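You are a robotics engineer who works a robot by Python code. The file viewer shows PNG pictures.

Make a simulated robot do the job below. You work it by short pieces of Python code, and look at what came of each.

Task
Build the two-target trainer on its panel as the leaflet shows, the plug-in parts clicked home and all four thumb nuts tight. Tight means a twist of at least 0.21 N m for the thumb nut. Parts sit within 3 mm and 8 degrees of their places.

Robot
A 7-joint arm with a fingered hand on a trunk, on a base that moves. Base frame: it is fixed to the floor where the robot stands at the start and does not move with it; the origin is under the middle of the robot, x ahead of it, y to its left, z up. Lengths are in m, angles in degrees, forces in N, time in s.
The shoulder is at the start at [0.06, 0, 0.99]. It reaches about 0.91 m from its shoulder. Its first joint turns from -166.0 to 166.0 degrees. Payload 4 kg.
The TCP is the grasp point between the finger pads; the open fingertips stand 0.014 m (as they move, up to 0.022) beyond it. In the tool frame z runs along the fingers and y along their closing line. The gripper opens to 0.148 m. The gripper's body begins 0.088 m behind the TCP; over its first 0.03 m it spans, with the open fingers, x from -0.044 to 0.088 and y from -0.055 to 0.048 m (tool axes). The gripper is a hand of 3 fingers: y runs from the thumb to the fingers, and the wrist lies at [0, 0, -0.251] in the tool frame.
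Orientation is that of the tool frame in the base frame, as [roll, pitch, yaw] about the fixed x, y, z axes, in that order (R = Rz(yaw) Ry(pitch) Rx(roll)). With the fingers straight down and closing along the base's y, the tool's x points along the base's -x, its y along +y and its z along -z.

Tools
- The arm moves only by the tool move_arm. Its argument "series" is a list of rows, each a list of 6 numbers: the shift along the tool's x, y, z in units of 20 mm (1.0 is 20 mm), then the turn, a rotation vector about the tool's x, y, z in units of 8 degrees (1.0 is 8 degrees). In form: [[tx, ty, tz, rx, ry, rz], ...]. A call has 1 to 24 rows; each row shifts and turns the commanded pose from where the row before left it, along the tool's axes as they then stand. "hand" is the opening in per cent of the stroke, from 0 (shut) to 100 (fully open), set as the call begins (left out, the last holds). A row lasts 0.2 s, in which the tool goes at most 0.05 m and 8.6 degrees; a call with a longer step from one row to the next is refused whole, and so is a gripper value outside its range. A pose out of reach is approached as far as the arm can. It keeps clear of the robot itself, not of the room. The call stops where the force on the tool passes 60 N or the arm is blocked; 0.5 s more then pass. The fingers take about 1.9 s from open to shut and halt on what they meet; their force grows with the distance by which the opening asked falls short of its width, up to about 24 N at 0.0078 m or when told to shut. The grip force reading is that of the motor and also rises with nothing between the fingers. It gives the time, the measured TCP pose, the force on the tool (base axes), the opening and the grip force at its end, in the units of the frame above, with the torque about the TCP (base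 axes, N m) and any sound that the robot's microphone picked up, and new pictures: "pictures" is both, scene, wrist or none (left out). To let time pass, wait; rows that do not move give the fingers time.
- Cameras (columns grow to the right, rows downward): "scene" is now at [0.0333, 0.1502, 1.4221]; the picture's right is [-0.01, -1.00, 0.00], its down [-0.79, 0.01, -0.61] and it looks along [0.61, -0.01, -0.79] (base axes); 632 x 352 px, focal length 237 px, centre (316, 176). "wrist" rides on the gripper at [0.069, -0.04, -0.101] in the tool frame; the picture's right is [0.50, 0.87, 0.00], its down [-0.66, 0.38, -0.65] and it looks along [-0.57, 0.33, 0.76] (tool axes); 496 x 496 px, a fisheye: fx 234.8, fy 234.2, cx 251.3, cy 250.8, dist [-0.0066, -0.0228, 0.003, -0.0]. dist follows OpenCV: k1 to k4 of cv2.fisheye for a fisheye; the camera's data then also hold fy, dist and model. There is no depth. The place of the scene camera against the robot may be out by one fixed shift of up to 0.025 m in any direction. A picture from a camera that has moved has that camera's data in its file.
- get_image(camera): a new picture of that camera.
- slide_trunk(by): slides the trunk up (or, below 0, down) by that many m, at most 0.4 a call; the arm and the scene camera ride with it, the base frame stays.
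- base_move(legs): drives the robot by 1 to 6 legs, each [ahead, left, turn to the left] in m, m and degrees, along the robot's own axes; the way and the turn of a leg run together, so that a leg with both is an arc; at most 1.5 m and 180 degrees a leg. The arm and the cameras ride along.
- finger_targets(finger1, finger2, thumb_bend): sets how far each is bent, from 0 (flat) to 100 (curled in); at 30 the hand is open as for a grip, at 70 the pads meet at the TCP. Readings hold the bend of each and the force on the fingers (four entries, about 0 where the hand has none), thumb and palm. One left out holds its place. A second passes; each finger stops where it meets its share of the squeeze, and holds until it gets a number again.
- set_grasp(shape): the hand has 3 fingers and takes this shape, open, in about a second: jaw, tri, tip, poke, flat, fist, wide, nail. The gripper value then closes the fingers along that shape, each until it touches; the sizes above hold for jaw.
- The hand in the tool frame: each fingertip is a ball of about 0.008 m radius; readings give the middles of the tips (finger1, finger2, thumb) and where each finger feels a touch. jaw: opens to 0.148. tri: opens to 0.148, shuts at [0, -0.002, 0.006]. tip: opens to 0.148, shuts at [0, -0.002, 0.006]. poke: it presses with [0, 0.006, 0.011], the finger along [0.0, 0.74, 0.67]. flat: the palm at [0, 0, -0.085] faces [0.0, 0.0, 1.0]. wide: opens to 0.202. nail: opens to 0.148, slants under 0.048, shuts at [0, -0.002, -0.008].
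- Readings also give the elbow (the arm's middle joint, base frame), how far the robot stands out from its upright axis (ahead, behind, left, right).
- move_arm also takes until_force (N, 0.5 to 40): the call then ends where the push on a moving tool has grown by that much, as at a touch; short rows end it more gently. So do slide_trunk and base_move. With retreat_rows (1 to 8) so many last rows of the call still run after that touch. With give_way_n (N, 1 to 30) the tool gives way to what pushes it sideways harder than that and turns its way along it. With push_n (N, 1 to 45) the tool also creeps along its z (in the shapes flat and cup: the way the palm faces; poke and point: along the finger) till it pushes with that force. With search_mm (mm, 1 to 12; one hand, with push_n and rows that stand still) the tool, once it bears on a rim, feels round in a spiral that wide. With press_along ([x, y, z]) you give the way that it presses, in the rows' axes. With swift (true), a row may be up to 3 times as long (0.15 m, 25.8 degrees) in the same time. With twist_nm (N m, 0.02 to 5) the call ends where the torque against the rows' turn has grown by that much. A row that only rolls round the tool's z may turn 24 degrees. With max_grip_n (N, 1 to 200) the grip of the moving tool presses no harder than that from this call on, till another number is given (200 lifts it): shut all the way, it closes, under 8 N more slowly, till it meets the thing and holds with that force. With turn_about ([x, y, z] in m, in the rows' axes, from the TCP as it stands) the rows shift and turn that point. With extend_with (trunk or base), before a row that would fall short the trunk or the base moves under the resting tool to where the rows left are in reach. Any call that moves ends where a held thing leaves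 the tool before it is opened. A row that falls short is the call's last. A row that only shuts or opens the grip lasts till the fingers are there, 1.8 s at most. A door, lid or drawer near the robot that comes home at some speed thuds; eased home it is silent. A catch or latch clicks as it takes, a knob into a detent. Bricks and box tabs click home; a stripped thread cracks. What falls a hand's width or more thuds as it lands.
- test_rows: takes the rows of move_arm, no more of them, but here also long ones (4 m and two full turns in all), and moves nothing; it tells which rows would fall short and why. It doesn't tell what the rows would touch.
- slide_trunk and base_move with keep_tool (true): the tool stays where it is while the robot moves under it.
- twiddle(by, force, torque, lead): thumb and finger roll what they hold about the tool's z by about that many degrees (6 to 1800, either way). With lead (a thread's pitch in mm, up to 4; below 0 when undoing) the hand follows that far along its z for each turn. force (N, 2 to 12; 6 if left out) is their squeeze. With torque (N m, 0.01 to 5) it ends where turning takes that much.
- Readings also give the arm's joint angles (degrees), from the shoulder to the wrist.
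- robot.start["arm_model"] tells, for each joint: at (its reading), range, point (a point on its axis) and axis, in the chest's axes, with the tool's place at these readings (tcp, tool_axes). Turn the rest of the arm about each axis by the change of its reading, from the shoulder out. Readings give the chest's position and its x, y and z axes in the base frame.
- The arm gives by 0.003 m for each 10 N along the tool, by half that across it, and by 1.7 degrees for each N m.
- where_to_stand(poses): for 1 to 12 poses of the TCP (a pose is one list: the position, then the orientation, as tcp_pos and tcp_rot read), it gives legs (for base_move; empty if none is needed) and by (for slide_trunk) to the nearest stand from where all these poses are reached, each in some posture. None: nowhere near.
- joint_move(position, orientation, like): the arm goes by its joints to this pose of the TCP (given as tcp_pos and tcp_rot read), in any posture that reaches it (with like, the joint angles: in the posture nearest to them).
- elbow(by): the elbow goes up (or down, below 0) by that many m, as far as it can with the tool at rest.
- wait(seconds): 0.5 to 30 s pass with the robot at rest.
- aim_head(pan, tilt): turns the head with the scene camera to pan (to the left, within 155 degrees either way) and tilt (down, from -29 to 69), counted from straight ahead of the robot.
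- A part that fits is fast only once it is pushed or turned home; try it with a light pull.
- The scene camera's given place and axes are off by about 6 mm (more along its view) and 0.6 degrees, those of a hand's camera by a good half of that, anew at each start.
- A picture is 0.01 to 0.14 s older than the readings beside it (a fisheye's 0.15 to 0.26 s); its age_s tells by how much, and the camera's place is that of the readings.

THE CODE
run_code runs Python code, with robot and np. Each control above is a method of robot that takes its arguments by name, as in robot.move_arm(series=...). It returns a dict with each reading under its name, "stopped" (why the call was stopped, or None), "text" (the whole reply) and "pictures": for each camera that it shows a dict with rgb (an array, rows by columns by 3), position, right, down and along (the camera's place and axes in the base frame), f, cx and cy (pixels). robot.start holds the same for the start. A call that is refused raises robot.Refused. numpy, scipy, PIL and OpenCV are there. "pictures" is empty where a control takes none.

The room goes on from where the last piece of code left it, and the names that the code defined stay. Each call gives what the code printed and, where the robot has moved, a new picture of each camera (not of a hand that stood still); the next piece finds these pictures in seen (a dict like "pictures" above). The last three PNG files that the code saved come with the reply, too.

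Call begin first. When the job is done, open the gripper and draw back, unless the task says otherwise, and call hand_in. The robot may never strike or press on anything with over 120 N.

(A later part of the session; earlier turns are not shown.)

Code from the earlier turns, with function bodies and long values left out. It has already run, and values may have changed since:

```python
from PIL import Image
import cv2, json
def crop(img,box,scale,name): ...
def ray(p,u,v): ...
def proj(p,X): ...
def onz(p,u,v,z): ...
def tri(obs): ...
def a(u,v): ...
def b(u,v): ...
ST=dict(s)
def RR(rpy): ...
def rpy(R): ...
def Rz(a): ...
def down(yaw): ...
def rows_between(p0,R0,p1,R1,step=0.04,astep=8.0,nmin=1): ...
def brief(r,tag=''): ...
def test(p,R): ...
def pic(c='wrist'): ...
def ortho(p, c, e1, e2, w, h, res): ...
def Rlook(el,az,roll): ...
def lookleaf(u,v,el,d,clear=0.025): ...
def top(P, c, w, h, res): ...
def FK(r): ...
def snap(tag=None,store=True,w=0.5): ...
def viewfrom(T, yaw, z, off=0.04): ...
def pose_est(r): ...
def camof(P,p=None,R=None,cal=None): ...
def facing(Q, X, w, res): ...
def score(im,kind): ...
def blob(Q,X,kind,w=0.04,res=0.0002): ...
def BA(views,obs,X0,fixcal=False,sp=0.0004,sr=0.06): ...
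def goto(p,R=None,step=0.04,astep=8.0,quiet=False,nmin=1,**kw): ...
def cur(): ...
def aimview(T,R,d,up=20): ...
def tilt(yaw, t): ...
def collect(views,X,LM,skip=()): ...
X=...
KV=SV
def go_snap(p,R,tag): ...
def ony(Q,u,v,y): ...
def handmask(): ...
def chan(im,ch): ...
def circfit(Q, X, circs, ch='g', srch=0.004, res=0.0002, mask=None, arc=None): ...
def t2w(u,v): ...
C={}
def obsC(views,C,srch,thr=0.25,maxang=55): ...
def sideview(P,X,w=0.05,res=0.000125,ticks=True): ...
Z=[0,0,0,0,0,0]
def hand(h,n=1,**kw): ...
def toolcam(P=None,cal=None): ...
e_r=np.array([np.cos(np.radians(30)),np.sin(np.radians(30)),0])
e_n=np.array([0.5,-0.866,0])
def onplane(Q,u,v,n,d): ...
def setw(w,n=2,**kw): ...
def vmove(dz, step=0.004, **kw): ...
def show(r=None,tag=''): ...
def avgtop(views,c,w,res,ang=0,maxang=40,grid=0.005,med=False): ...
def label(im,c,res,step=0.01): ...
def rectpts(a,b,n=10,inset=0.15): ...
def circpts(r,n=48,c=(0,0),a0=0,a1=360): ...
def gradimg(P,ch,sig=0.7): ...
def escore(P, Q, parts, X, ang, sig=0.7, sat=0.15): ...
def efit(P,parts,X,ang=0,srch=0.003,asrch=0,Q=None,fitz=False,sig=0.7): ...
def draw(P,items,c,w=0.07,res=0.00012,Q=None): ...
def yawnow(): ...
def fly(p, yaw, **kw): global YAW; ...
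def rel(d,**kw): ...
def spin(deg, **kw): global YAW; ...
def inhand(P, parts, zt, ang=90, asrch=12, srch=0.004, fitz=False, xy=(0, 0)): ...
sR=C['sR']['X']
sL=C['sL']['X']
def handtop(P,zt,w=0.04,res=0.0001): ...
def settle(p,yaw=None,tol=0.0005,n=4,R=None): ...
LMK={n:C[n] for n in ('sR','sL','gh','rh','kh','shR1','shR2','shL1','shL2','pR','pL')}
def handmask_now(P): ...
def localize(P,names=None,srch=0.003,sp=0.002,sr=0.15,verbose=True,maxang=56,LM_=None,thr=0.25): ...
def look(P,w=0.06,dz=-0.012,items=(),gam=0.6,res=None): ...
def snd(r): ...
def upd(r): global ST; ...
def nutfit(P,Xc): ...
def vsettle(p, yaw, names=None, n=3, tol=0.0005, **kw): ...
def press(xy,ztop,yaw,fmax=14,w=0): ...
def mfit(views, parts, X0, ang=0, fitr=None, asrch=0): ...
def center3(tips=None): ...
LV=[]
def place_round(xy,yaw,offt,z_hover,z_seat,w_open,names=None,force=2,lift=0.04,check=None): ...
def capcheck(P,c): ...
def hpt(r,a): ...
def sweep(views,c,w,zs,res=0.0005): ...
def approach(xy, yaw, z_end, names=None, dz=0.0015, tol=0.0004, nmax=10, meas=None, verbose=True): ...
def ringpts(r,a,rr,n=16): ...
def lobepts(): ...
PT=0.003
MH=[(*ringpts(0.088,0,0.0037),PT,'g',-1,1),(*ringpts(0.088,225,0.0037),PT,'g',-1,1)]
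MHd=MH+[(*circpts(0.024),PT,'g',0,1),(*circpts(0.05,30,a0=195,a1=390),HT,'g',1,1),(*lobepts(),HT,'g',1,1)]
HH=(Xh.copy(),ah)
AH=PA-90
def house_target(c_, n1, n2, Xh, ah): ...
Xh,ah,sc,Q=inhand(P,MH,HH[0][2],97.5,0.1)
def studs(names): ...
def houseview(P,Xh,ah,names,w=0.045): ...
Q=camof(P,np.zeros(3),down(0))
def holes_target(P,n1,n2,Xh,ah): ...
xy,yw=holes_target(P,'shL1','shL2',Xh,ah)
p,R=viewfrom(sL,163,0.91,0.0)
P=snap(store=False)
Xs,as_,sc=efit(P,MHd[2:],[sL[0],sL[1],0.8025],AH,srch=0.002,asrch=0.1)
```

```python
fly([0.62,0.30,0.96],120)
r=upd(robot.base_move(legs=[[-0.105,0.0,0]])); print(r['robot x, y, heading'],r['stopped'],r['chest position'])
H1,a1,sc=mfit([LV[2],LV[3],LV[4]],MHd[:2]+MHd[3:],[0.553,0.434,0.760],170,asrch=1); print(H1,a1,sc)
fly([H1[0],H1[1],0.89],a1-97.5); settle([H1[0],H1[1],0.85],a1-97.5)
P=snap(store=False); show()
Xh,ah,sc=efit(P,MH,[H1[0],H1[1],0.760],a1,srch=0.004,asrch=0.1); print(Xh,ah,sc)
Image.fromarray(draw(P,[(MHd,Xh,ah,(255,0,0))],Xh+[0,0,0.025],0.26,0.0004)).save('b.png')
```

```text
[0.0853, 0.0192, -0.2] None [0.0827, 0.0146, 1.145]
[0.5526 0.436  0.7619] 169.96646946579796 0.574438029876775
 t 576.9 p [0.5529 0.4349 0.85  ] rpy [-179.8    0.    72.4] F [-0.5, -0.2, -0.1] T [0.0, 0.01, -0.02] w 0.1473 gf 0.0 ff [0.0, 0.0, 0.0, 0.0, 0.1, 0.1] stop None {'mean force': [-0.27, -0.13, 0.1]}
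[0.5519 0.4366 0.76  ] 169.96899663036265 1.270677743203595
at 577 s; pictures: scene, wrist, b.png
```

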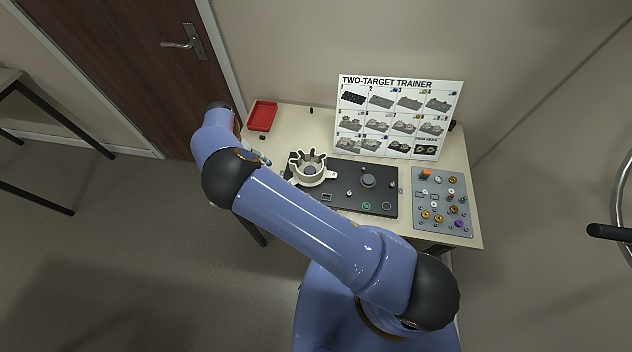

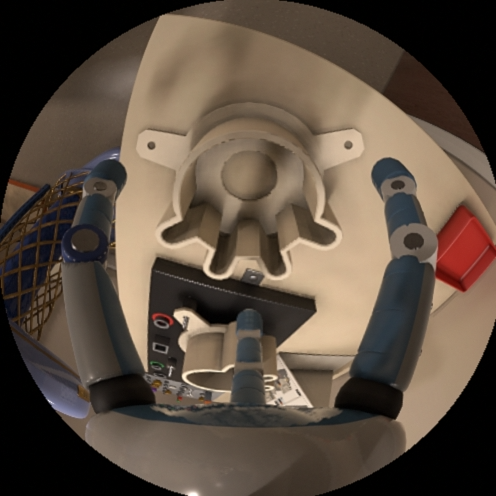

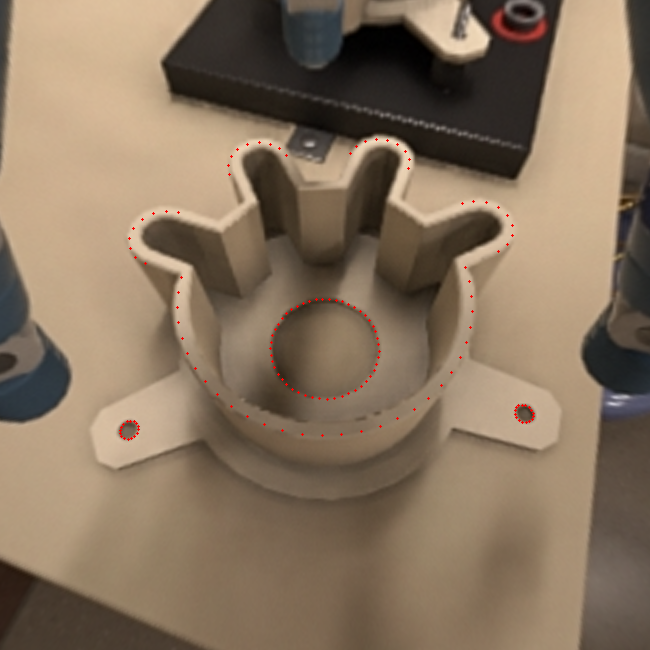

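```python
setw(0.122)
rel([Xh[0]-cur()[0][0],Xh[1]-cur()[0][1],-0.005])
r=vmove(0.801-cur()[0][2],0.003,until_force=2.5); show()
assert not r['stopped']
r=hand(0,3,max_grip_n=14); show(); zg=cur()[0][2]
vmove(0.02,0.004); P=snap(store=False); show()
Xh,ah,sc,Q=inhand(P,MH,0.760-zg,97.5,0.1); print(Xh,ah,sc)
assert ST['width']>0.08 and sc>0.5
vmove(0.115,0.015)
fly([0.53,0.2,0.937],120,step=0.02)
xy,yw=house_target(sR,'shR1','shR2',Xh,ah); print(xy,yw)
fly([*xy,0.935],yw,step=0.02); fly([*xy,0.88],yw,step=0.008)
P=snap(store=False); show()
Xh,ah,sc,Q=inhand(P,MH,Xh[2]+0.0005,ah,0.1); print(Xh,ah,sc)
localize(P,names=['gp','kh','shR1','shR2'])
xy,yw=holes_target(P,'shR1','shR2',Xh,ah); print(xy,yw)
P=approach(xy,yw,0.8655,['gp','kh','shR1','shR2']); show()
Image.fromarray(houseview(P,Xh,ah,['shR2','shR1'],0.04)).save('a.png')
```

```text
t 582.5 p [0.5516 0.4363 0.8016] rpy [-179.8    0.1   72.5] F [0.9, 0.8, 0.5] T [0.01, 0.02, 0.04] w 0.119 gf 0.0 ff [0.0, 0.0, 0.0, 0.0, 0.1, 0.0] stop None {}
 t 584.5 p [0.5513 0.4366 0.8014] rpy [-179.8    0.1   72.5] F [0.7, 0.2, -0.3] T [0.01, -0.01, -0.04] w 0.0943 gf 14.2 ff [12.2, 12.6, 0.1, 0.1, 11.0, 0.0] stop None {'mean force': [0.33, -0.11, 0.04], 'touch': [[0.0425, 0.025, 0.005], [-0.0422, 0.0243, 0.0064], [-0.0014, -0.0516, 0.0061]]}
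 t 586.5 p [0.5527 0.4367 0.8221] rpy [-179.8    0.    72.5] F [1.2, -1.1, -2.0] T [0.01, 0.01, 0.02] w 0.0943 gf 13.6 ff [12.0, 13.6, 0.0, 0.0, 11.3, 0.0] stop None {'mean force': [-0.08, 0.03, -1.73], 'touch': [[0.0437, 0.026, 0.0062], [-0.0431, 0.0237, 0.0061], [-0.0014, -0.052, 0.0061]]}
[-0.0011  0.0003 -0.0414] 97.58058576502604 0.9506213730852995
[ 0.5283 -0.0055] 163.18757930525604
 t 596.5 p [ 0.5292 -0.0052  0.8792] rpy [-179.8    0.2  163.1] F [-0.1, -0.3, -2.3] T [-0.02, -0.01, 0.02] w 0.0942 gf 14.0 ff [12.4, 14.0, 0.1, 0.1, 10.9, 0.0] stop None {'mean force': [0.19, -0.26, -1.72], 'touch': [[0.0436, 0.0258, 0.0062], [-0.0432, 0.0253, 0.0059], [-0.0013, -0.051, 0.0058]]}
[-0.0008  0.0003 -0.0409] 97.80816227208906 1.529104944273558
loc d(mm) [ 0.28 -0.28 -0.13] rot [-0.03  0.02  0.04] {'gp': [0.0, -0.2], 'kh': [0.0, -0.2], 'shR1': [0.2, 0.3], 'shR2': [-0.2, 0.1]}
[ 0.5285 -0.0056] 162.92938627326828
  appr [-0.99 -0.15] h 13.7 yaw -0.23
  appr [0.59 0.09] h 7.3 yaw -0.2
  appr [-0.16 -0.18] h 3.4 yaw 0.29
  appr [-0.53 -0.23] h 2.5 yaw -0.28
  appr [0.57 0.76] h 0.8 yaw -0.21
  appr [ 0.39 -0.33] h 0.1 yaw -0.19
 t 602.5 p [ 0.5284 -0.0049  0.8657] rpy [-179.9    0.1  163.1] F [-0.3, 1.1, -1.2] T [-0.01, 0.04, -0.03] w 0.0941 gf 13.7 ff [12.2, 14.2, 0.0, 0.0, 10.5, 0.1] stop None {'mean force': [0.39, 0.3, -1.65], 'touch': [[0.0428, 0.0263, 0.0056], [-0.0429, 0.0252, 0.0062], [-0.0007, -0.0509, 0.006]]}
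at 603 s; pictures: scene, wrist, a.png
```

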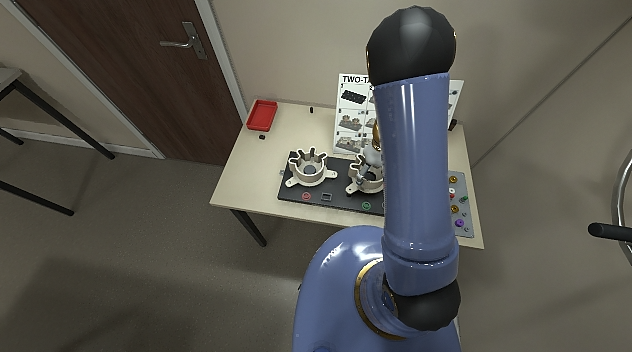

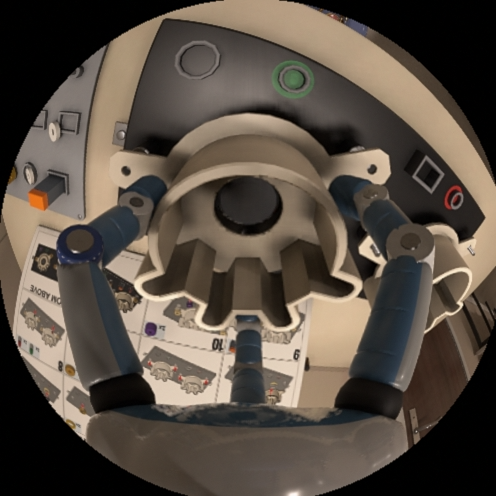

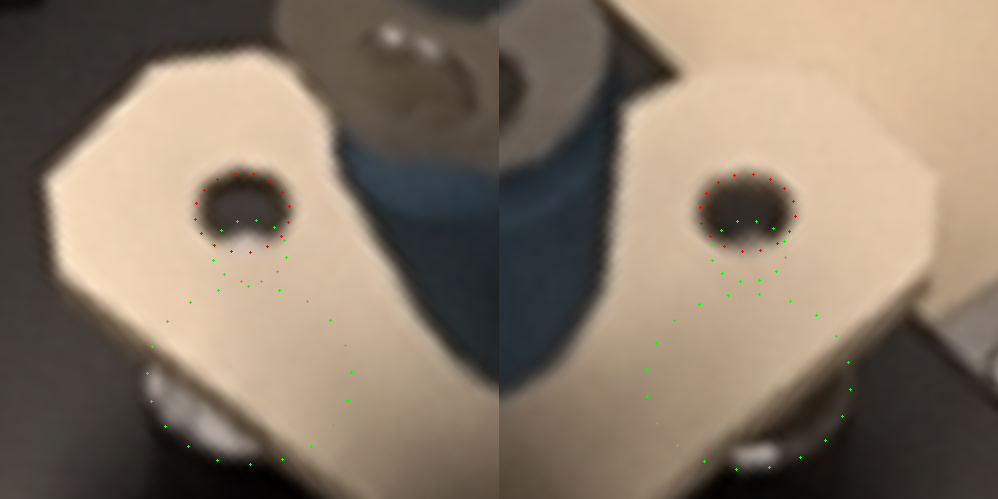

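```python
r=vmove(-0.024,0.001,until_force=3); show()
if cur()[0][2]<0.848:
    for i in range(5):
        r=upd(robot.move_arm(series=[[0,0,0.04,0,0,0],Z,Z])); print(np.round(cur()[0],4),r.get('mean force'),r['torque'])
        if r['mean force'][2]>3: break
    setw(0.122); vmove(0.06,0.008); hand(100)
    p,R=viewfrom(sR,163,0.91,0.03); fly(p,163); P=snap(store=False); localize(P,names=['gp','kh'])
    Xs,as_,sc=efit(P,MHd[2:],[sR[0],sR[1],0.8025],AH,srch=0.002,asrch=0.1); print(Xs-sR,as_-AH,sc)
    Image.fromarray(draw(P,[(MHd,[sR[0],sR[1],0.8025],AH,(255,0,0))],[sR[0],sR[1],0.82],0.24,0.00035)).save('a.png')
```

```text
t 607.9 p [ 0.5292 -0.0051  0.8446] rpy [-179.9    0.2  163. ] F [-1.0, -0.2, -0.4] T [0.02, 0.03, -0.04] w 0.094 gf 13.7 ff [12.6, 14.2, 0.0, 0.0, 10.8, 0.0] stop stopped in row 24: the force on the tool changed by as much as was asked; the commanded pose now lies on the row's line, as far along as the tool got {'touch': [[0.043, 0.0259, 0.0061], [-0.0427, 0.025, 0.0064], [-0.0006, -0.0503, 0.0058]], 'stopped in row 24': "the force on the tool changed by as much as was asked; the commanded pose now lies on the row's line, as far along as the tool got"}
[ 0.5281 -0.0052  0.8444] [0.11, 0.58, 0.45] [-0.02, -0.02, 0.0]
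[ 0.5286 -0.0055  0.8442] [-0.15, -0.1, 2.65] [0.05, -0.01, 0.0]
[ 0.5284 -0.005   0.8442] [-0.66, -0.03, 3.53] [0.0, 0.02, 0.02]
no landmarks
[0.0003 0.001  0.0154] -0.5660483740782922 0.7024527330709137
at 617 s; pictures: scene, wrist, a.png
```

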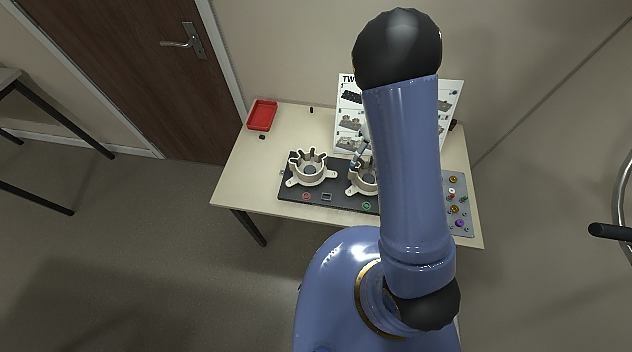

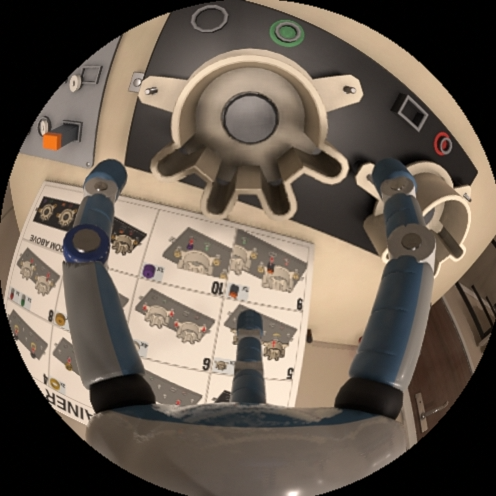

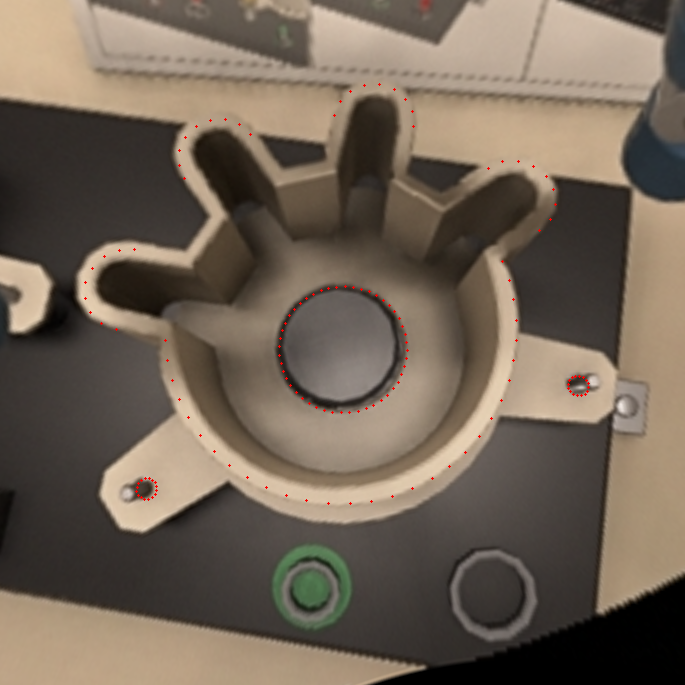

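```python
fly([0.50,-0.17,0.90],120)
fly([0.47,-0.15,0.86],60)
FI={}
for shp,w in (('tip',0.024),('tip',0.033),('nail',0.032),('nail',0.019)):
    if ST['shape']!=shp: upd(robot.set_grasp(shape=shp))
    setw(w,3); FI[(shp,w)]=snap(store=False); print(shp,w,ST['width'],ST['fingertips'])
def fingerplane(P,offs=0.0,res=0.00018):
    Q=toolcam(P); c=e_r*0.04+np.array([0,0,-0.025])+e_n*offs
    im=ortho(Q,c,e_r,[0,0,-1],0.08,0.09,res).copy(); im=(255*(im/255.)**0.7).astype(np.uint8); n,m=im.shape[:2]
    for r_ in range(0,81,10):
        u=int(m/2+(r_/1000-0.04)/res); cv2.putText(im,str(r_),(u-8,12),0,0.4,(0,255,0))
        for z in range(-60,21,10):
            v=int(n/2+(z/1000+0.025)/res); cv2.circle(im,(u,v),1,(255,0,0),-1); cv2.putText(im,str(z),(0,v+4),0,0.4,(0,255,0))
    return im
Image.fromarray(np.vstack([np.hstack([fingerplane(FI[k],o) for k in FI if k!=('tip',0.033)]) for o in (0.0,0.0095)])).save('a.png')
```

```text
tip 0.024 0.0234 [[0.0165, 0.0086, 0.0061], [-0.0169, 0.0101, 0.0057], [0.0, -0.0189, 0.0059]]
tip 0.033 0.0331 [[0.0212, 0.0126, 0.0065], [-0.0208, 0.0128, 0.0057], [0.0003, -0.0249, 0.0057]]
nail 0.032 0.0312 [[0.0196, 0.0118, -0.0083], [-0.0212, 0.0117, -0.0085], [-0.0008, -0.0244, -0.0089]]
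nail 0.019 0.0185 [[0.0152, 0.0084, -0.0086], [-0.0156, 0.0091, -0.008], [-0.0005, -0.0183, -0.0076]]
at 632 s; pictures: scene, wrist, a.png
```

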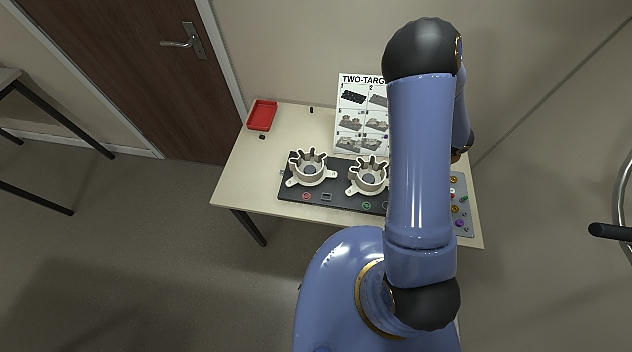

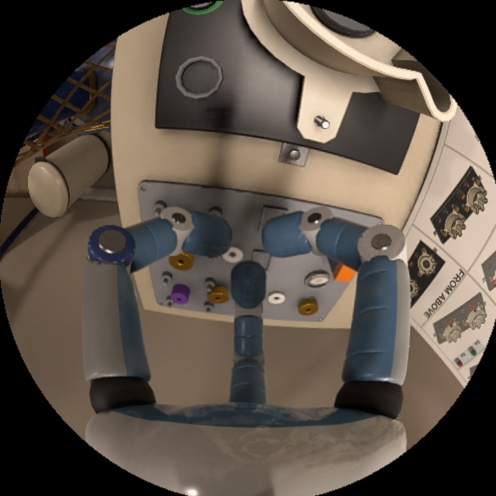

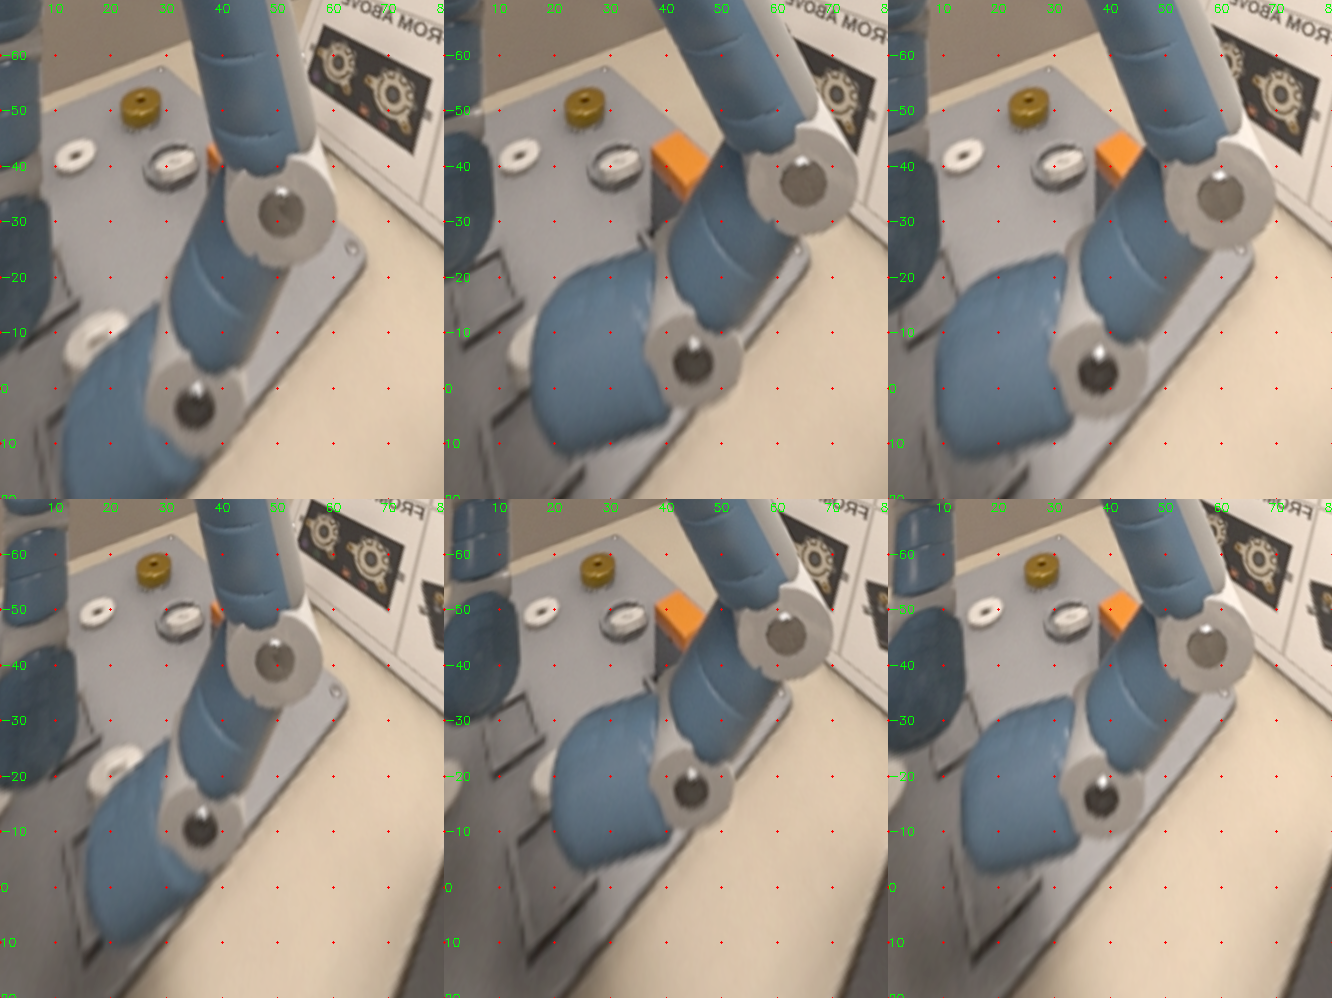

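```python
upd(robot.set_grasp(shape='tip'))
K3=[]
for T_,yaw,z,off in (((0.48,-0.23),100,0.865,0.02),((0.50,-0.29),150,0.865,0.03),((0.47,-0.27),190,0.865,0.03)):
    p,R=viewfrom(T_,yaw,z,off); fly(p+[0,0,0.01],yaw); K3.append(snap(store=False))
c=[0.495,-0.27,0.7735]
Image.fromarray(label(avgtop(K3,c,0.19,0.00016,grid=0,maxang=60),c,0.00016,0.01)).save('a.png')
ims=[sideview(KV[i],[*X[n][:2],0.775],0.05) for i,n in ((9,'wC'),(12,'wC'),(13,'wC'),(9,'wD'),(12,'wD'),(13,'wD'))]
Image.fromarray(np.vstack([np.hstack(ims[:3]),np.hstack(ims[3:])])).save('b.png')
```

```text
at 639 s; pictures: scene, wrist, a.png, b.png
```

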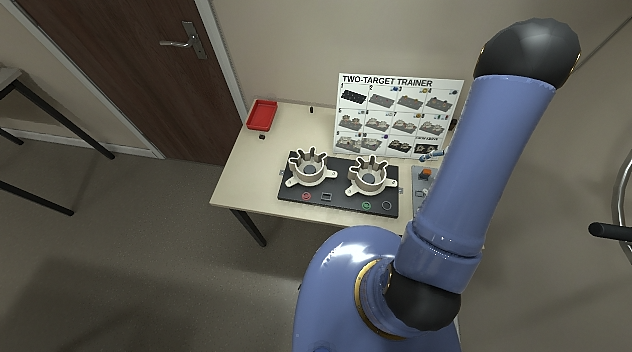

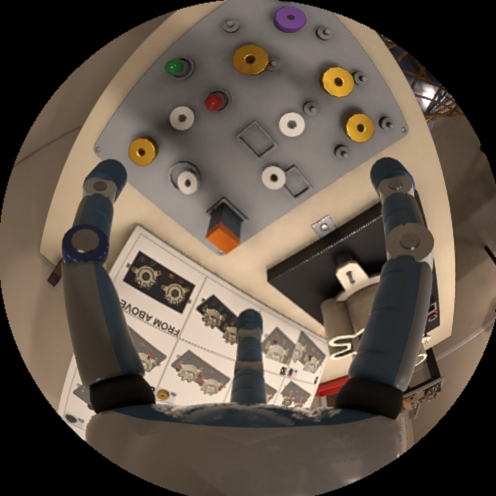

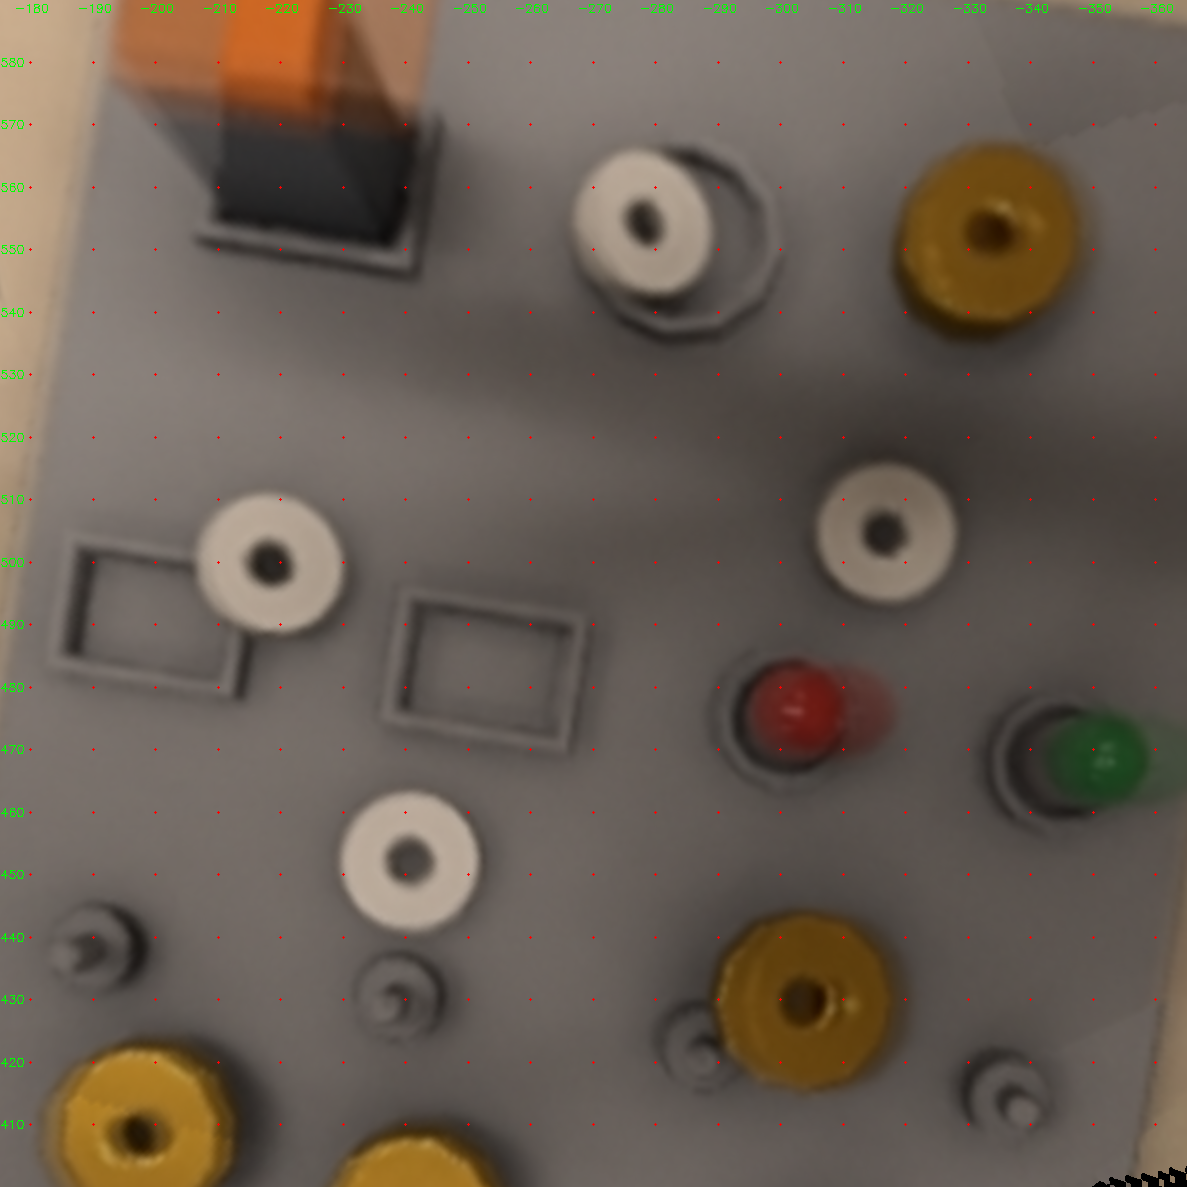

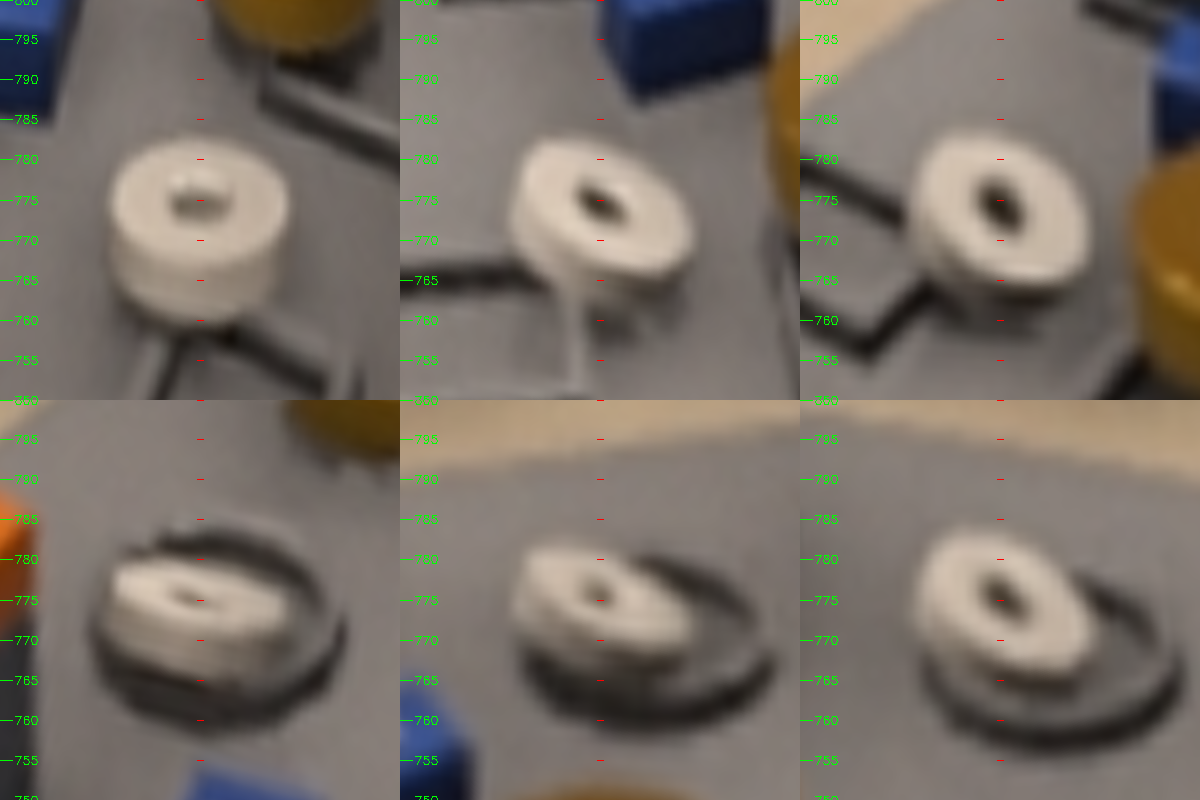

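```python
from scipy.spatial import cKDTree
ZB=0.768
def cyl(c,r,z0,z1,d=0.0015):
    n=max(6,int(2*np.pi*r/d)); th=np.linspace(0,2*np.pi,n,endpoint=False); out=[]
    for z in np.linspace(z0,z1,max(2,int((z1-z0)/d)+1)): out.append(np.c_[c[0]+r*np.cos(th),c[1]+r*np.sin(th),np.full(n,z)])
    out.append([[c[0],c[1],z1]]); return np.vstack(out)
def wall(pts,z0,z1,d=0.0015,closed=True):
    pts=np.array(pts); out=[]
    for a_,b_ in zip(pts,np.roll(pts,-1,0)) if closed else zip(pts[:-1],pts[1:]):
        n=max(2,int(np.linalg.norm(b_-a_)/d)+1); xy=a_+(b_-a_)*np.linspace(0,1,n)[:,None]
        for z in np.linspace(z0,z1,max(2,int((z1-z0)/d)+1)): out.append(np.c_[xy,np.full(n,z)])
    return np.vstack(out)
OB={}
for i,c_ in enumerate([(0.4378,-0.191),(0.430,-0.239),(0.4222,-0.2867),(0.4145,-0.3345),(0.3855,-0.1825),(0.3775,-0.2305),(0.3695,-0.278),(0.3615,-0.3255)]):
    OB['peg%d'%i]=np.vstack([cyl(c_,0.0072,ZB,0.775),cyl(c_,0.0026,0.775,0.783)])
OB['h1']=wall([(0.4745,-0.2365),(0.4695,-0.2662),(0.4908,-0.2695),(0.496,-0.2397)],ZB,0.7735)
OB['h2']=wall([(0.4835,-0.183),(0.478,-0.2135),(0.4995,-0.217),(0.5045,-0.1865)],ZB,0.7735)
OB['h3']=cyl((0.5515,-0.284),0.016,ZB,0.7735)
OB['h4']=wall([(0.551,-0.2065),(0.5455,-0.2415),(0.571,-0.2455),(0.5765,-0.2105)],ZB,0.7735)
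OB['h5']=cyl((0.475,-0.3003),0.0115,ZB,0.7735); OB['h6']=cyl((0.468,-0.3445),0.0115,ZB,0.7735)
OB['sw']=wall([(0.5555,-0.2115),(0.5515,-0.2375),(0.5675,-0.24),(0.5715,-0.214)],ZB,0.813)
OB['red']=cyl((0.475,-0.3003),0.007,ZB,0.80); OB['green']=cyl((0.468,-0.3445),0.007,ZB,0.80)
for n in ('n1','n2','n3','n4'): OB[n]=cyl(X[n],0.0135,ZB,0.783)
OB['knob']=cyl(X['knob'],0.012,ZB,0.786)
for n,zt in (('wA',0.773),('wB',0.773),('wC',0.779),('wD',0.78)): OB[n]=cyl(X[n],0.011,ZB,zt)
def housing_cloud(c_):
    out=[]
    Rm=Rz(AH)[:2,:2]
    th=np.radians(np.arange(0,360,2)); out.append(wall(np.c_[np.cos(th),np.sin(th)]*0.0503@Rm.T+c_[:2],0.805,0.857,0.002))
    for a_ in (45,90,135,180):
        p_=np.vstack([[[0.045,-0.0122]],circpts(0.0122,13,c=(0.063,0),a0=-90,a1=90)[0],[[0.045,0.0122]]])@Rz(AH+a_)[:2,:2].T+c_[:2]
        out.append(wall(p_,0.805,0.857,0.002,False))
    return np.vstack(out)
OB['HR']=housing_cloud(sR); OB['HL']=housing_cloud(sL)
def fingers(shape,w):
    rt=w/2+0.008
    if shape=='tip': tip=(rt,0.006); dip=(rt+0.0165,-0.0105); pip=(0.0495+(rt-0.0195)*0.55,-0.041); mcp=(0.04,-0.088)
    else: tip=(rt,-0.0087); dip=(rt+0.021,-0.0172); pip=(0.0615+(rt-0.0237)*0.65,-0.045); mcp=(0.04,-0.088)
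    S=[]
    for (a_,ra),(b_,rb) in zip([(tip,0.0085),(dip,0.0092),(pip,0.0105)],[(dip,0.0092),(pip,0.0105),(mcp,0.011)]):
        for k in np.linspace(0,1,10): S.append([a_[0]+(b_[0]-a_[0])*k,a_[1]+(b_[1]-a_[1])*k,ra+(rb-ra)*k])
    return np.array(S)
_TR={}
def clear(p,yaw,shape,w,skip=()):
    S=fingers(shape,w); pts=[]
    for a_ in (90,-30,210):
        d=hpt(1,yaw+a_); pts.append(np.c_[p[0]+S[:,0]*d[0],p[1]+S[:,0]*d[1],p[2]-S[:,1]])
    pts=np.vstack(pts); rad=np.tile(S[:,2],3); best=(1,None)
    for n,o in OB.items():
        if n in skip: continue
        if n not in _TR or _TR[n][0] is not o: _TR[n]=(o,cKDTree(o))
        d=(_TR[n][1].query(pts,distance_upper_bound=0.05)[0]-rad).min()
        if d<best[0]: best=(d,n)
    return best
def scan(p,shape,w,skip=(),step=3,show_all=False):
    res=[(y,*clear(p,y,shape,w,skip)) for y in range(0,120,step)]
    if show_all: print(' '.join('%d:%.1f'%(y,d*1000) for y,d,n in res))
    b_=max(res,key=lambda t:t[1]); return b_[0],round(b_[1]*1000,1),b_[2]
for n in ('wA','wB','wC','wD'): print(n,scan([*X[n][:2],ZB],'nail',0.030,[n]))
for c_ in ((0.45,-0.214),(0.452,-0.222),(0.452,-0.265),(0.52,-0.235),(0.52,-0.25),(0.525,-0.26),(0.515,-0.222),(0.53,-0.255)): print(c_,scan([*c_,ZB],'nail',0.030,['wB','wC','wD','wA']))
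for n in ('shR1','shR2','shL1','shL2'):
    print(n,'washer',scan([*C[n]['X'][:2],0.815],'nail',0.028),'nut',scan([*C[n]['X'][:2],0.8215],'tip',0.028,show_all=True))
```

```text
wA (99, np.float64(1.5), 'h5')
wB (57, np.float64(-4.3), 'wC')
wC (96, np.float64(-1.8), 'h2')
wD (90, np.float64(-4.3), 'h3')
(0.45, -0.214) (99, np.float64(-0.9), 'h1')
(0.452, -0.222) (87, np.float64(-0.7), 'n2')
(0.452, -0.265) (111, np.float64(-3.0), 'red')
(0.52, -0.235) (78, np.float64(1.6), 'sw')
(0.52, -0.25) (30, np.float64(0.1), 'h2')
(0.525, -0.26) (39, np.float64(3.3), 'h1')
(0.515, -0.222) (102, np.float64(2.5), 'h1')
(0.53, -0.255) (30, np.float64(3.9), 'h4')
0:-8.4 3:-8.4 6:-8.5 9:-8.7 12:-9.1 15:-9.6 18:-9.4 21:-7.9 24:-6.1 27:-3.9 30:-1.6 33:0.8 36:3.3 39:5.7 42:3.2 45:0.8 48:-1.5 51:-3.4 54:-5.4 57:-6.8 60:-7.7 63:-7.7 66:-8.0 69:-8.1 72:-8.1 75:-7.8 78:-7.6 81:-8.2 84:-9.3 87:-9.2 90:-9.0 93:-8.9 96:-8.4 99:-8.3 102:-8.7 105:-8.6 108:-8.5 111:-8.4 114:-8.4 117:-8.3
shR1 washer (39, np.float64(5.0), 'HR') nut (39, np.float64(5.7), 'HR')
0:-9.3 3:-9.1 6:-7.7 9:-7.5 12:-7.9 15:-8.0 18:-7.9 21:-8.1 24:-7.7 27:-7.3 30:-6.4 33:-4.7 36:-2.9 39:-0.8 42:1.5 45:3.9 48:5.6 51:3.1 54:0.6 57:-1.8 60:-4.1 63:-6.2 66:-8.1 69:-9.3 72:-9.5 75:-9.0 78:-8.7 81:-8.4 84:-8.4 87:-8.8 90:-8.7 93:-8.4 96:-8.3 99:-8.6 102:-9.0 105:-8.8 108:-8.3 111:-8.6 114:-8.8 117:-8.7
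shR2 washer (48, np.float64(4.7), 'HR') nut (48, np.float64(5.6), 'HR')
0:-8.4 3:-8.3 6:-8.5 9:-8.7 12:-9.1 15:-9.5 18:-9.4 21:-8.0 24:-6.2 27:-4.1 30:-1.8 33:0.2 36:-1.6 39:-3.7 42:-5.2 45:-6.3 48:-6.7 51:-7.2 54:-6.8 57:-6.9 60:-7.8 63:-7.7 66:-8.1 69:-8.1 72:-8.1 75:-7.9 78:-7.6 81:-8.3 84:-9.3 87:-9.4 90:-9.2 93:-8.7 96:-8.5 99:-8.2 102:-8.5 105:-8.5 108:-8.4 111:-8.3 114:-8.4 117:-8.4
shL1 washer (33, np.float64(-2.9), 'HR') nut (33, np.float64(0.2), 'HR')
0:-9.2 3:-9.0 6:-7.7 9:-7.6 12:-7.9 15:-8.0 18:-8.0 21:-8.1 24:-7.8 27:-7.3 30:-6.5 33:-4.8 36:-2.9 39:-0.9 42:1.5 45:3.9 48:5.5 51:3.0 54:0.5 57:-1.9 60:-4.2 63:-6.3 66:-8.1 69:-9.3 72:-9.5 75:-9.1 78:-8.7 81:-8.4 84:-8.4 87:-8.7 90:-8.6 93:-8.2 96:-8.4 99:-8.7 102:-9.1 105:-8.8 108:-8.2 111:-8.7 114:-8.8 117:-8.7
shL2 washer (48, np.float64(4.6), 'HL') nut (48, np.float64(5.5), 'HL')
at 639 s; pictures: none, as the robot has not moved
```

```python
M_w=[(*circpts(0.011,36),0,'g',1,1),(*circpts(0.0036,16),0,'g',-1,0.7)]
print(mfit(K3+KV[:7],M_w,[0.505,-0.3164,0.773]),mfit(K3+KV[:7],M_w,[0.452,-0.2397,0.773]))
def nailhover(c_,yaw,zt=0.7725):
    if ST['shape']!='nail': upd(robot.set_grasp(shape='nail'))
    setw(0.031)
    fly([c_[0],c_[1],max(cur()[0][2],0.84)],yaw); fly([c_[0],c_[1],0.81],yaw)
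    P=snap(store=False); Xw,_,sc=efit(P,M_w,[c_[0],c_[1],zt],srch=0.004); print('washer',Xw,sc)
    def meas(P):
        Xm,_,sc=efit(P,M_w,Xw,srch=0.002); p,R=pose_est(P['r']); return p-(Xm-Xw)*(sc>0.35),R
    P=approach(Xw[:2],yaw,0.785,meas=meas,dz=0.004,tol=0.0006,nmax=6)
    return P,Xw
fly([0.47,-0.30,0.88],120)
P,Xw=nailhover(X['wA'],99); show()
Image.fromarray(look(P,0.1,-0.005,items=[(M_w,Xw,0,(255,0,0))])).save('a.png')
```

```text
(array([ 0.5051, -0.3167,  0.772 ]), np.float64(0.5389249808569383), np.float64(1.2443735989716749)) (array([ 0.452, -0.24 ,  0.772]), np.float64(1.5649040760274875), np.float64(1.2655833750980914))
washer [ 0.505  -0.3165  0.7725] 1.3141909664860647
  appr [ 0.43 -0.18] h 24.8 yaw -0.1
  appr [-1.14 -0.33] h 13.5 yaw 0.07
  appr [-0.22  0.02] h 7.9 yaw 0.06
  appr [-0.46  0.18] h 3.8 yaw 0.04
  appr [ 0.31 -0.35] h -0.3 yaw 0.01
 t 652.8 p [ 0.5041 -0.3149  0.7847] rpy [179.9   0.   99. ] F [-0.4, -0.3, -0.3] T [0.02, 0.01, -0.06] w 0.032 gf 0.0 ff [0.0, 0.0, 0.0, 0.0, 0.1, 0.0] stop None {'mean force': [-0.24, -0.49, 0.35]}
at 653 s; pictures: scene, wrist, a.png
```

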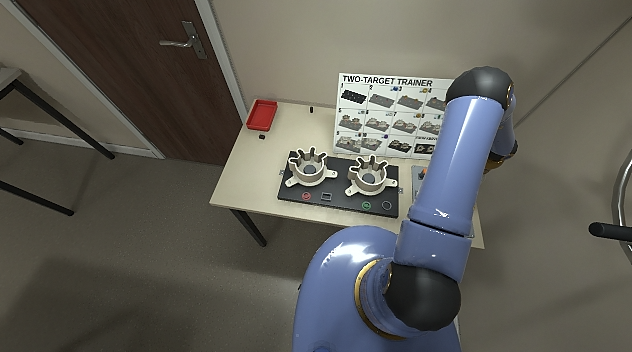

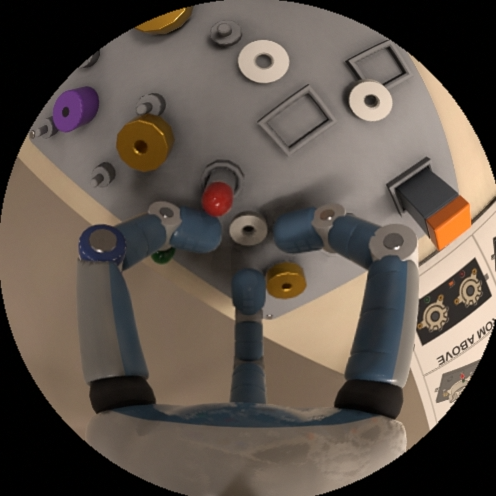

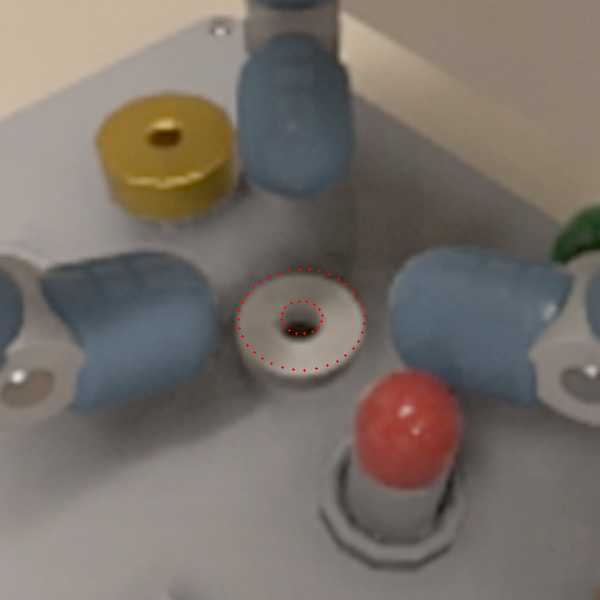

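```python
r=vmove(-0.024,0.002,until_force=3); show(); print(r['fingertips'])
r=upd(robot.move_arm(series=[Z]*3,push_n=3)); show()
r=upd(robot.move_arm(series=[Z]*4,hand=0,max_grip_n=5,push_n=3)); show(); print(r['fingertips']); zg=cur()[0][2]
r=vmove(0.048,0.008); P=snap(store=False); show(); print(ST['fingertips'],center3())
Image.fromarray(look(P,0.06,0.0)).save('a.png')
```

```text
t 655.7 p [ 0.5047 -0.3157  0.7642] rpy [179.9   0.   98.9] F [0.2, 0.2, 1.9] T [-0.02, 0.01, 0.02] w 0.032 gf 0.1 ff [0.2, 1.2, 0.0, 0.0, 0.1, 0.1] stop stopped in row 12: the force on the tool changed by as much as was asked; the commanded pose now lies on the row's line, as far along as the tool got {'touch': [None, [-0.0162, 0.009, 0.0001], None], 'stopped in row 12': "the force on the tool changed by as much as was asked; the commanded pose now lies on the row's line, as far along as the tool got"}
[[0.0204, 0.0128, -0.0087], [-0.0208, 0.0119, -0.0081], [0.0005, -0.0238, -0.0077]]
 t 656.7 p [ 0.5044 -0.3159  0.7638] rpy [179.8   0.1  98.9] F [-0.4, -0.1, 3.7] T [-0.03, 0.01, 0.0] w 0.032 gf 0.0 ff [0.3, 2.4, 0.0, 0.0, 1.0, 0.1] stop None {'mean force': [0.09, -0.12, 2.26], 'touch': [None, [-0.0167, 0.009, 0.0001], [0.0, -0.0236, -0.0015]]}
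 t 658.0 p [ 0.5048 -0.3158  0.7638] rpy [179.9   0.   99. ] F [0.4, -1.2, 2.6] T [-0.01, 0.02, 0.0] w 0.0194 gf 4.6 ff [3.6, 4.2, 0.1, 0.0, 3.2, 0.1] stop None {'mean force': [0.16, -0.44, 2.98], 'touch': [[0.0102, 0.0043, -0.0059], [-0.0084, 0.0045, -0.0057], [-0.0002, -0.0105, -0.0062]]}
[[0.013, 0.0084, -0.0085], [-0.0139, 0.0084, -0.0093], [0.0009, -0.0175, -0.0095]]
 t 660.2 p [ 0.5049 -0.3162  0.8122] rpy [179.9   0.   99. ] F [0.0, -0.6, 0.4] T [0.01, -0.01, 0.01] w 0.0188 gf 4.8 ff [3.0, 3.0, 0.0, 0.1, 2.9, 0.0] stop None {'mean force': [0.12, 0.39, -0.47], 'touch': [[0.0095, 0.0046, -0.0019], [-0.0088, 0.0057, -0.0016], [-0.0002, -0.0119, -0.002]]}
[[0.013, 0.0084, -0.0085], [-0.0126, 0.0078, -0.0085], [0.0009, -0.0175, -0.0095]] (array([ 0.0004, -0.0015]), np.float64(0.016005389712147818))
at 660 s; pictures: scene, wrist, a.png
```

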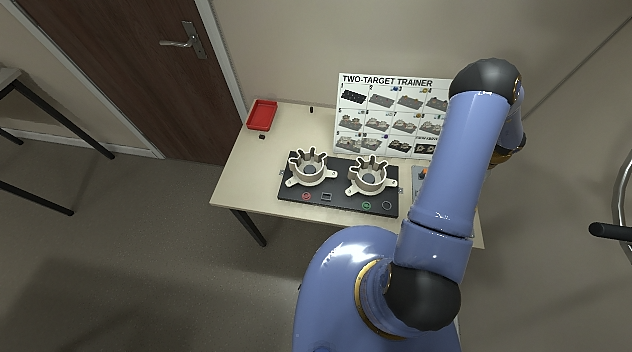

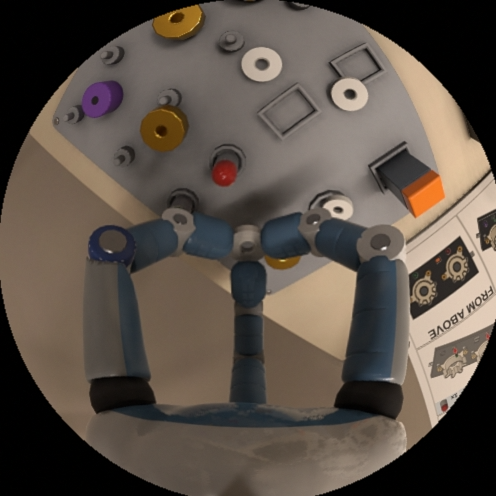

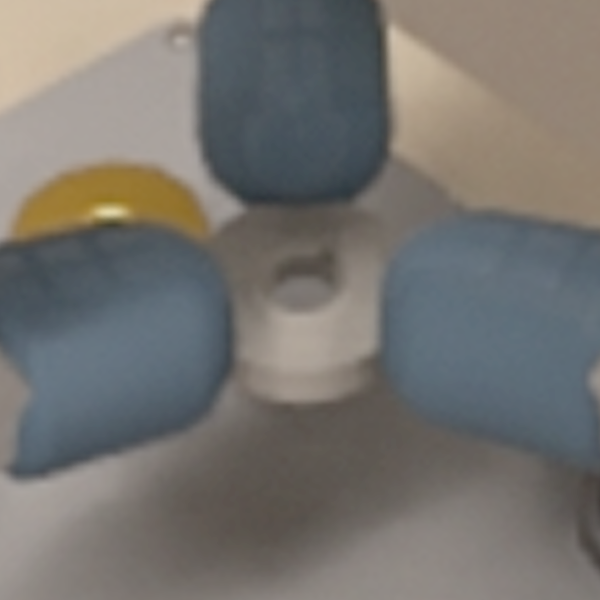

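```python
ZB=0.764
M_wh=[(*circpts(0.0037,20),0,'g',-1,1),(*circpts(0.011,12,a0=10,a1=50),-0.0055,'g',0,0.5),(*circpts(0.011,8,a0=130,a1=165),0,'g',0,0.3),(*circpts(0.011,8,a0=255,a1=290),0,'g',0,0.3)]
M_whd=[(*circpts(0.0037,20),0,'g',-1,1),(*circpts(0.011,36),0,'g',0,1),(*circpts(0.011,16,a0=-40,a1=100),-0.0055,'g',0,1)]
def studview(P,n,Xh,Md,w=0.05):
    p,R=P.get('pose') or pose_est(P['r']); yw=np.degrees(np.arctan2(R[1,0],R[0,0]))
    im=draw(P,[(Md,p+R@down(0).T@Xh,yw,(255,0,0))]+[([(*circpts(0.003,12),0.0198,'g',1,1),(*circpts(0.0037,12),0.0035,'g',1,1)],C[n]['X'],0,(0,255,0))],C[n]['X']+[0,0,0.02],w,w/600)
    return (255*(im/255.)**0.7).astype(np.uint8)
vmove(0.06,0.02)
S=C['shR1']['X']
fly([0.50,-0.2,0.885],130); fly([S[0],S[1],0.885],159); fly([S[0],S[1],0.848],159,step=0.01)
P=snap(store=False); show(); print(center3()); localize(P,names=['gp','kh'])
for z in (0.003,0.0045,0.006): print(inhand(P,M_wh,z,0,0)[:3])
Xh=inhand(P,M_wh,0.0045,0,0)[0]
Image.fromarray(studview(P,'shR1',Xh,M_whd,0.07)).save('a.png')
```

```text
t 665.7 p [ 0.5171 -0.0943  0.8479] rpy [-179.8    0.2  159.3] F [-0.4, -0.4, 0.5] T [0.0, 0.04, -0.03] w 0.017 gf 5.0 ff [3.1, 2.3, 0.0, 0.0, 3.5, 0.0] stop None {'mean force': [0.04, -0.19, -0.38], 'touch': [[0.0105, 0.0047, 0.0], [-0.0095, 0.0042, -0.001], [0.001, -0.0123, -0.0008]]}
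(array([ 0.0002, -0.0007]), np.float64(0.016189331559198213))
loc d(mm) [ 0.34 -0.36  2.67] rot [0.06 0.03 0.04] {'gp': [0.4, -0.0], 'kh': [-0.2, 0.1]}
(array([0.0002, 0.0009, 0.003 ]), 0, np.float64(0.7035741545444234))
(array([0.0013, 0.0014, 0.0045]), 0, np.float64(0.681230671907709))
(array([0.0028, 0.0023, 0.006 ]), 0, np.float64(0.6816677032817454))
at 666 s; pictures: scene, wrist, a.png
```

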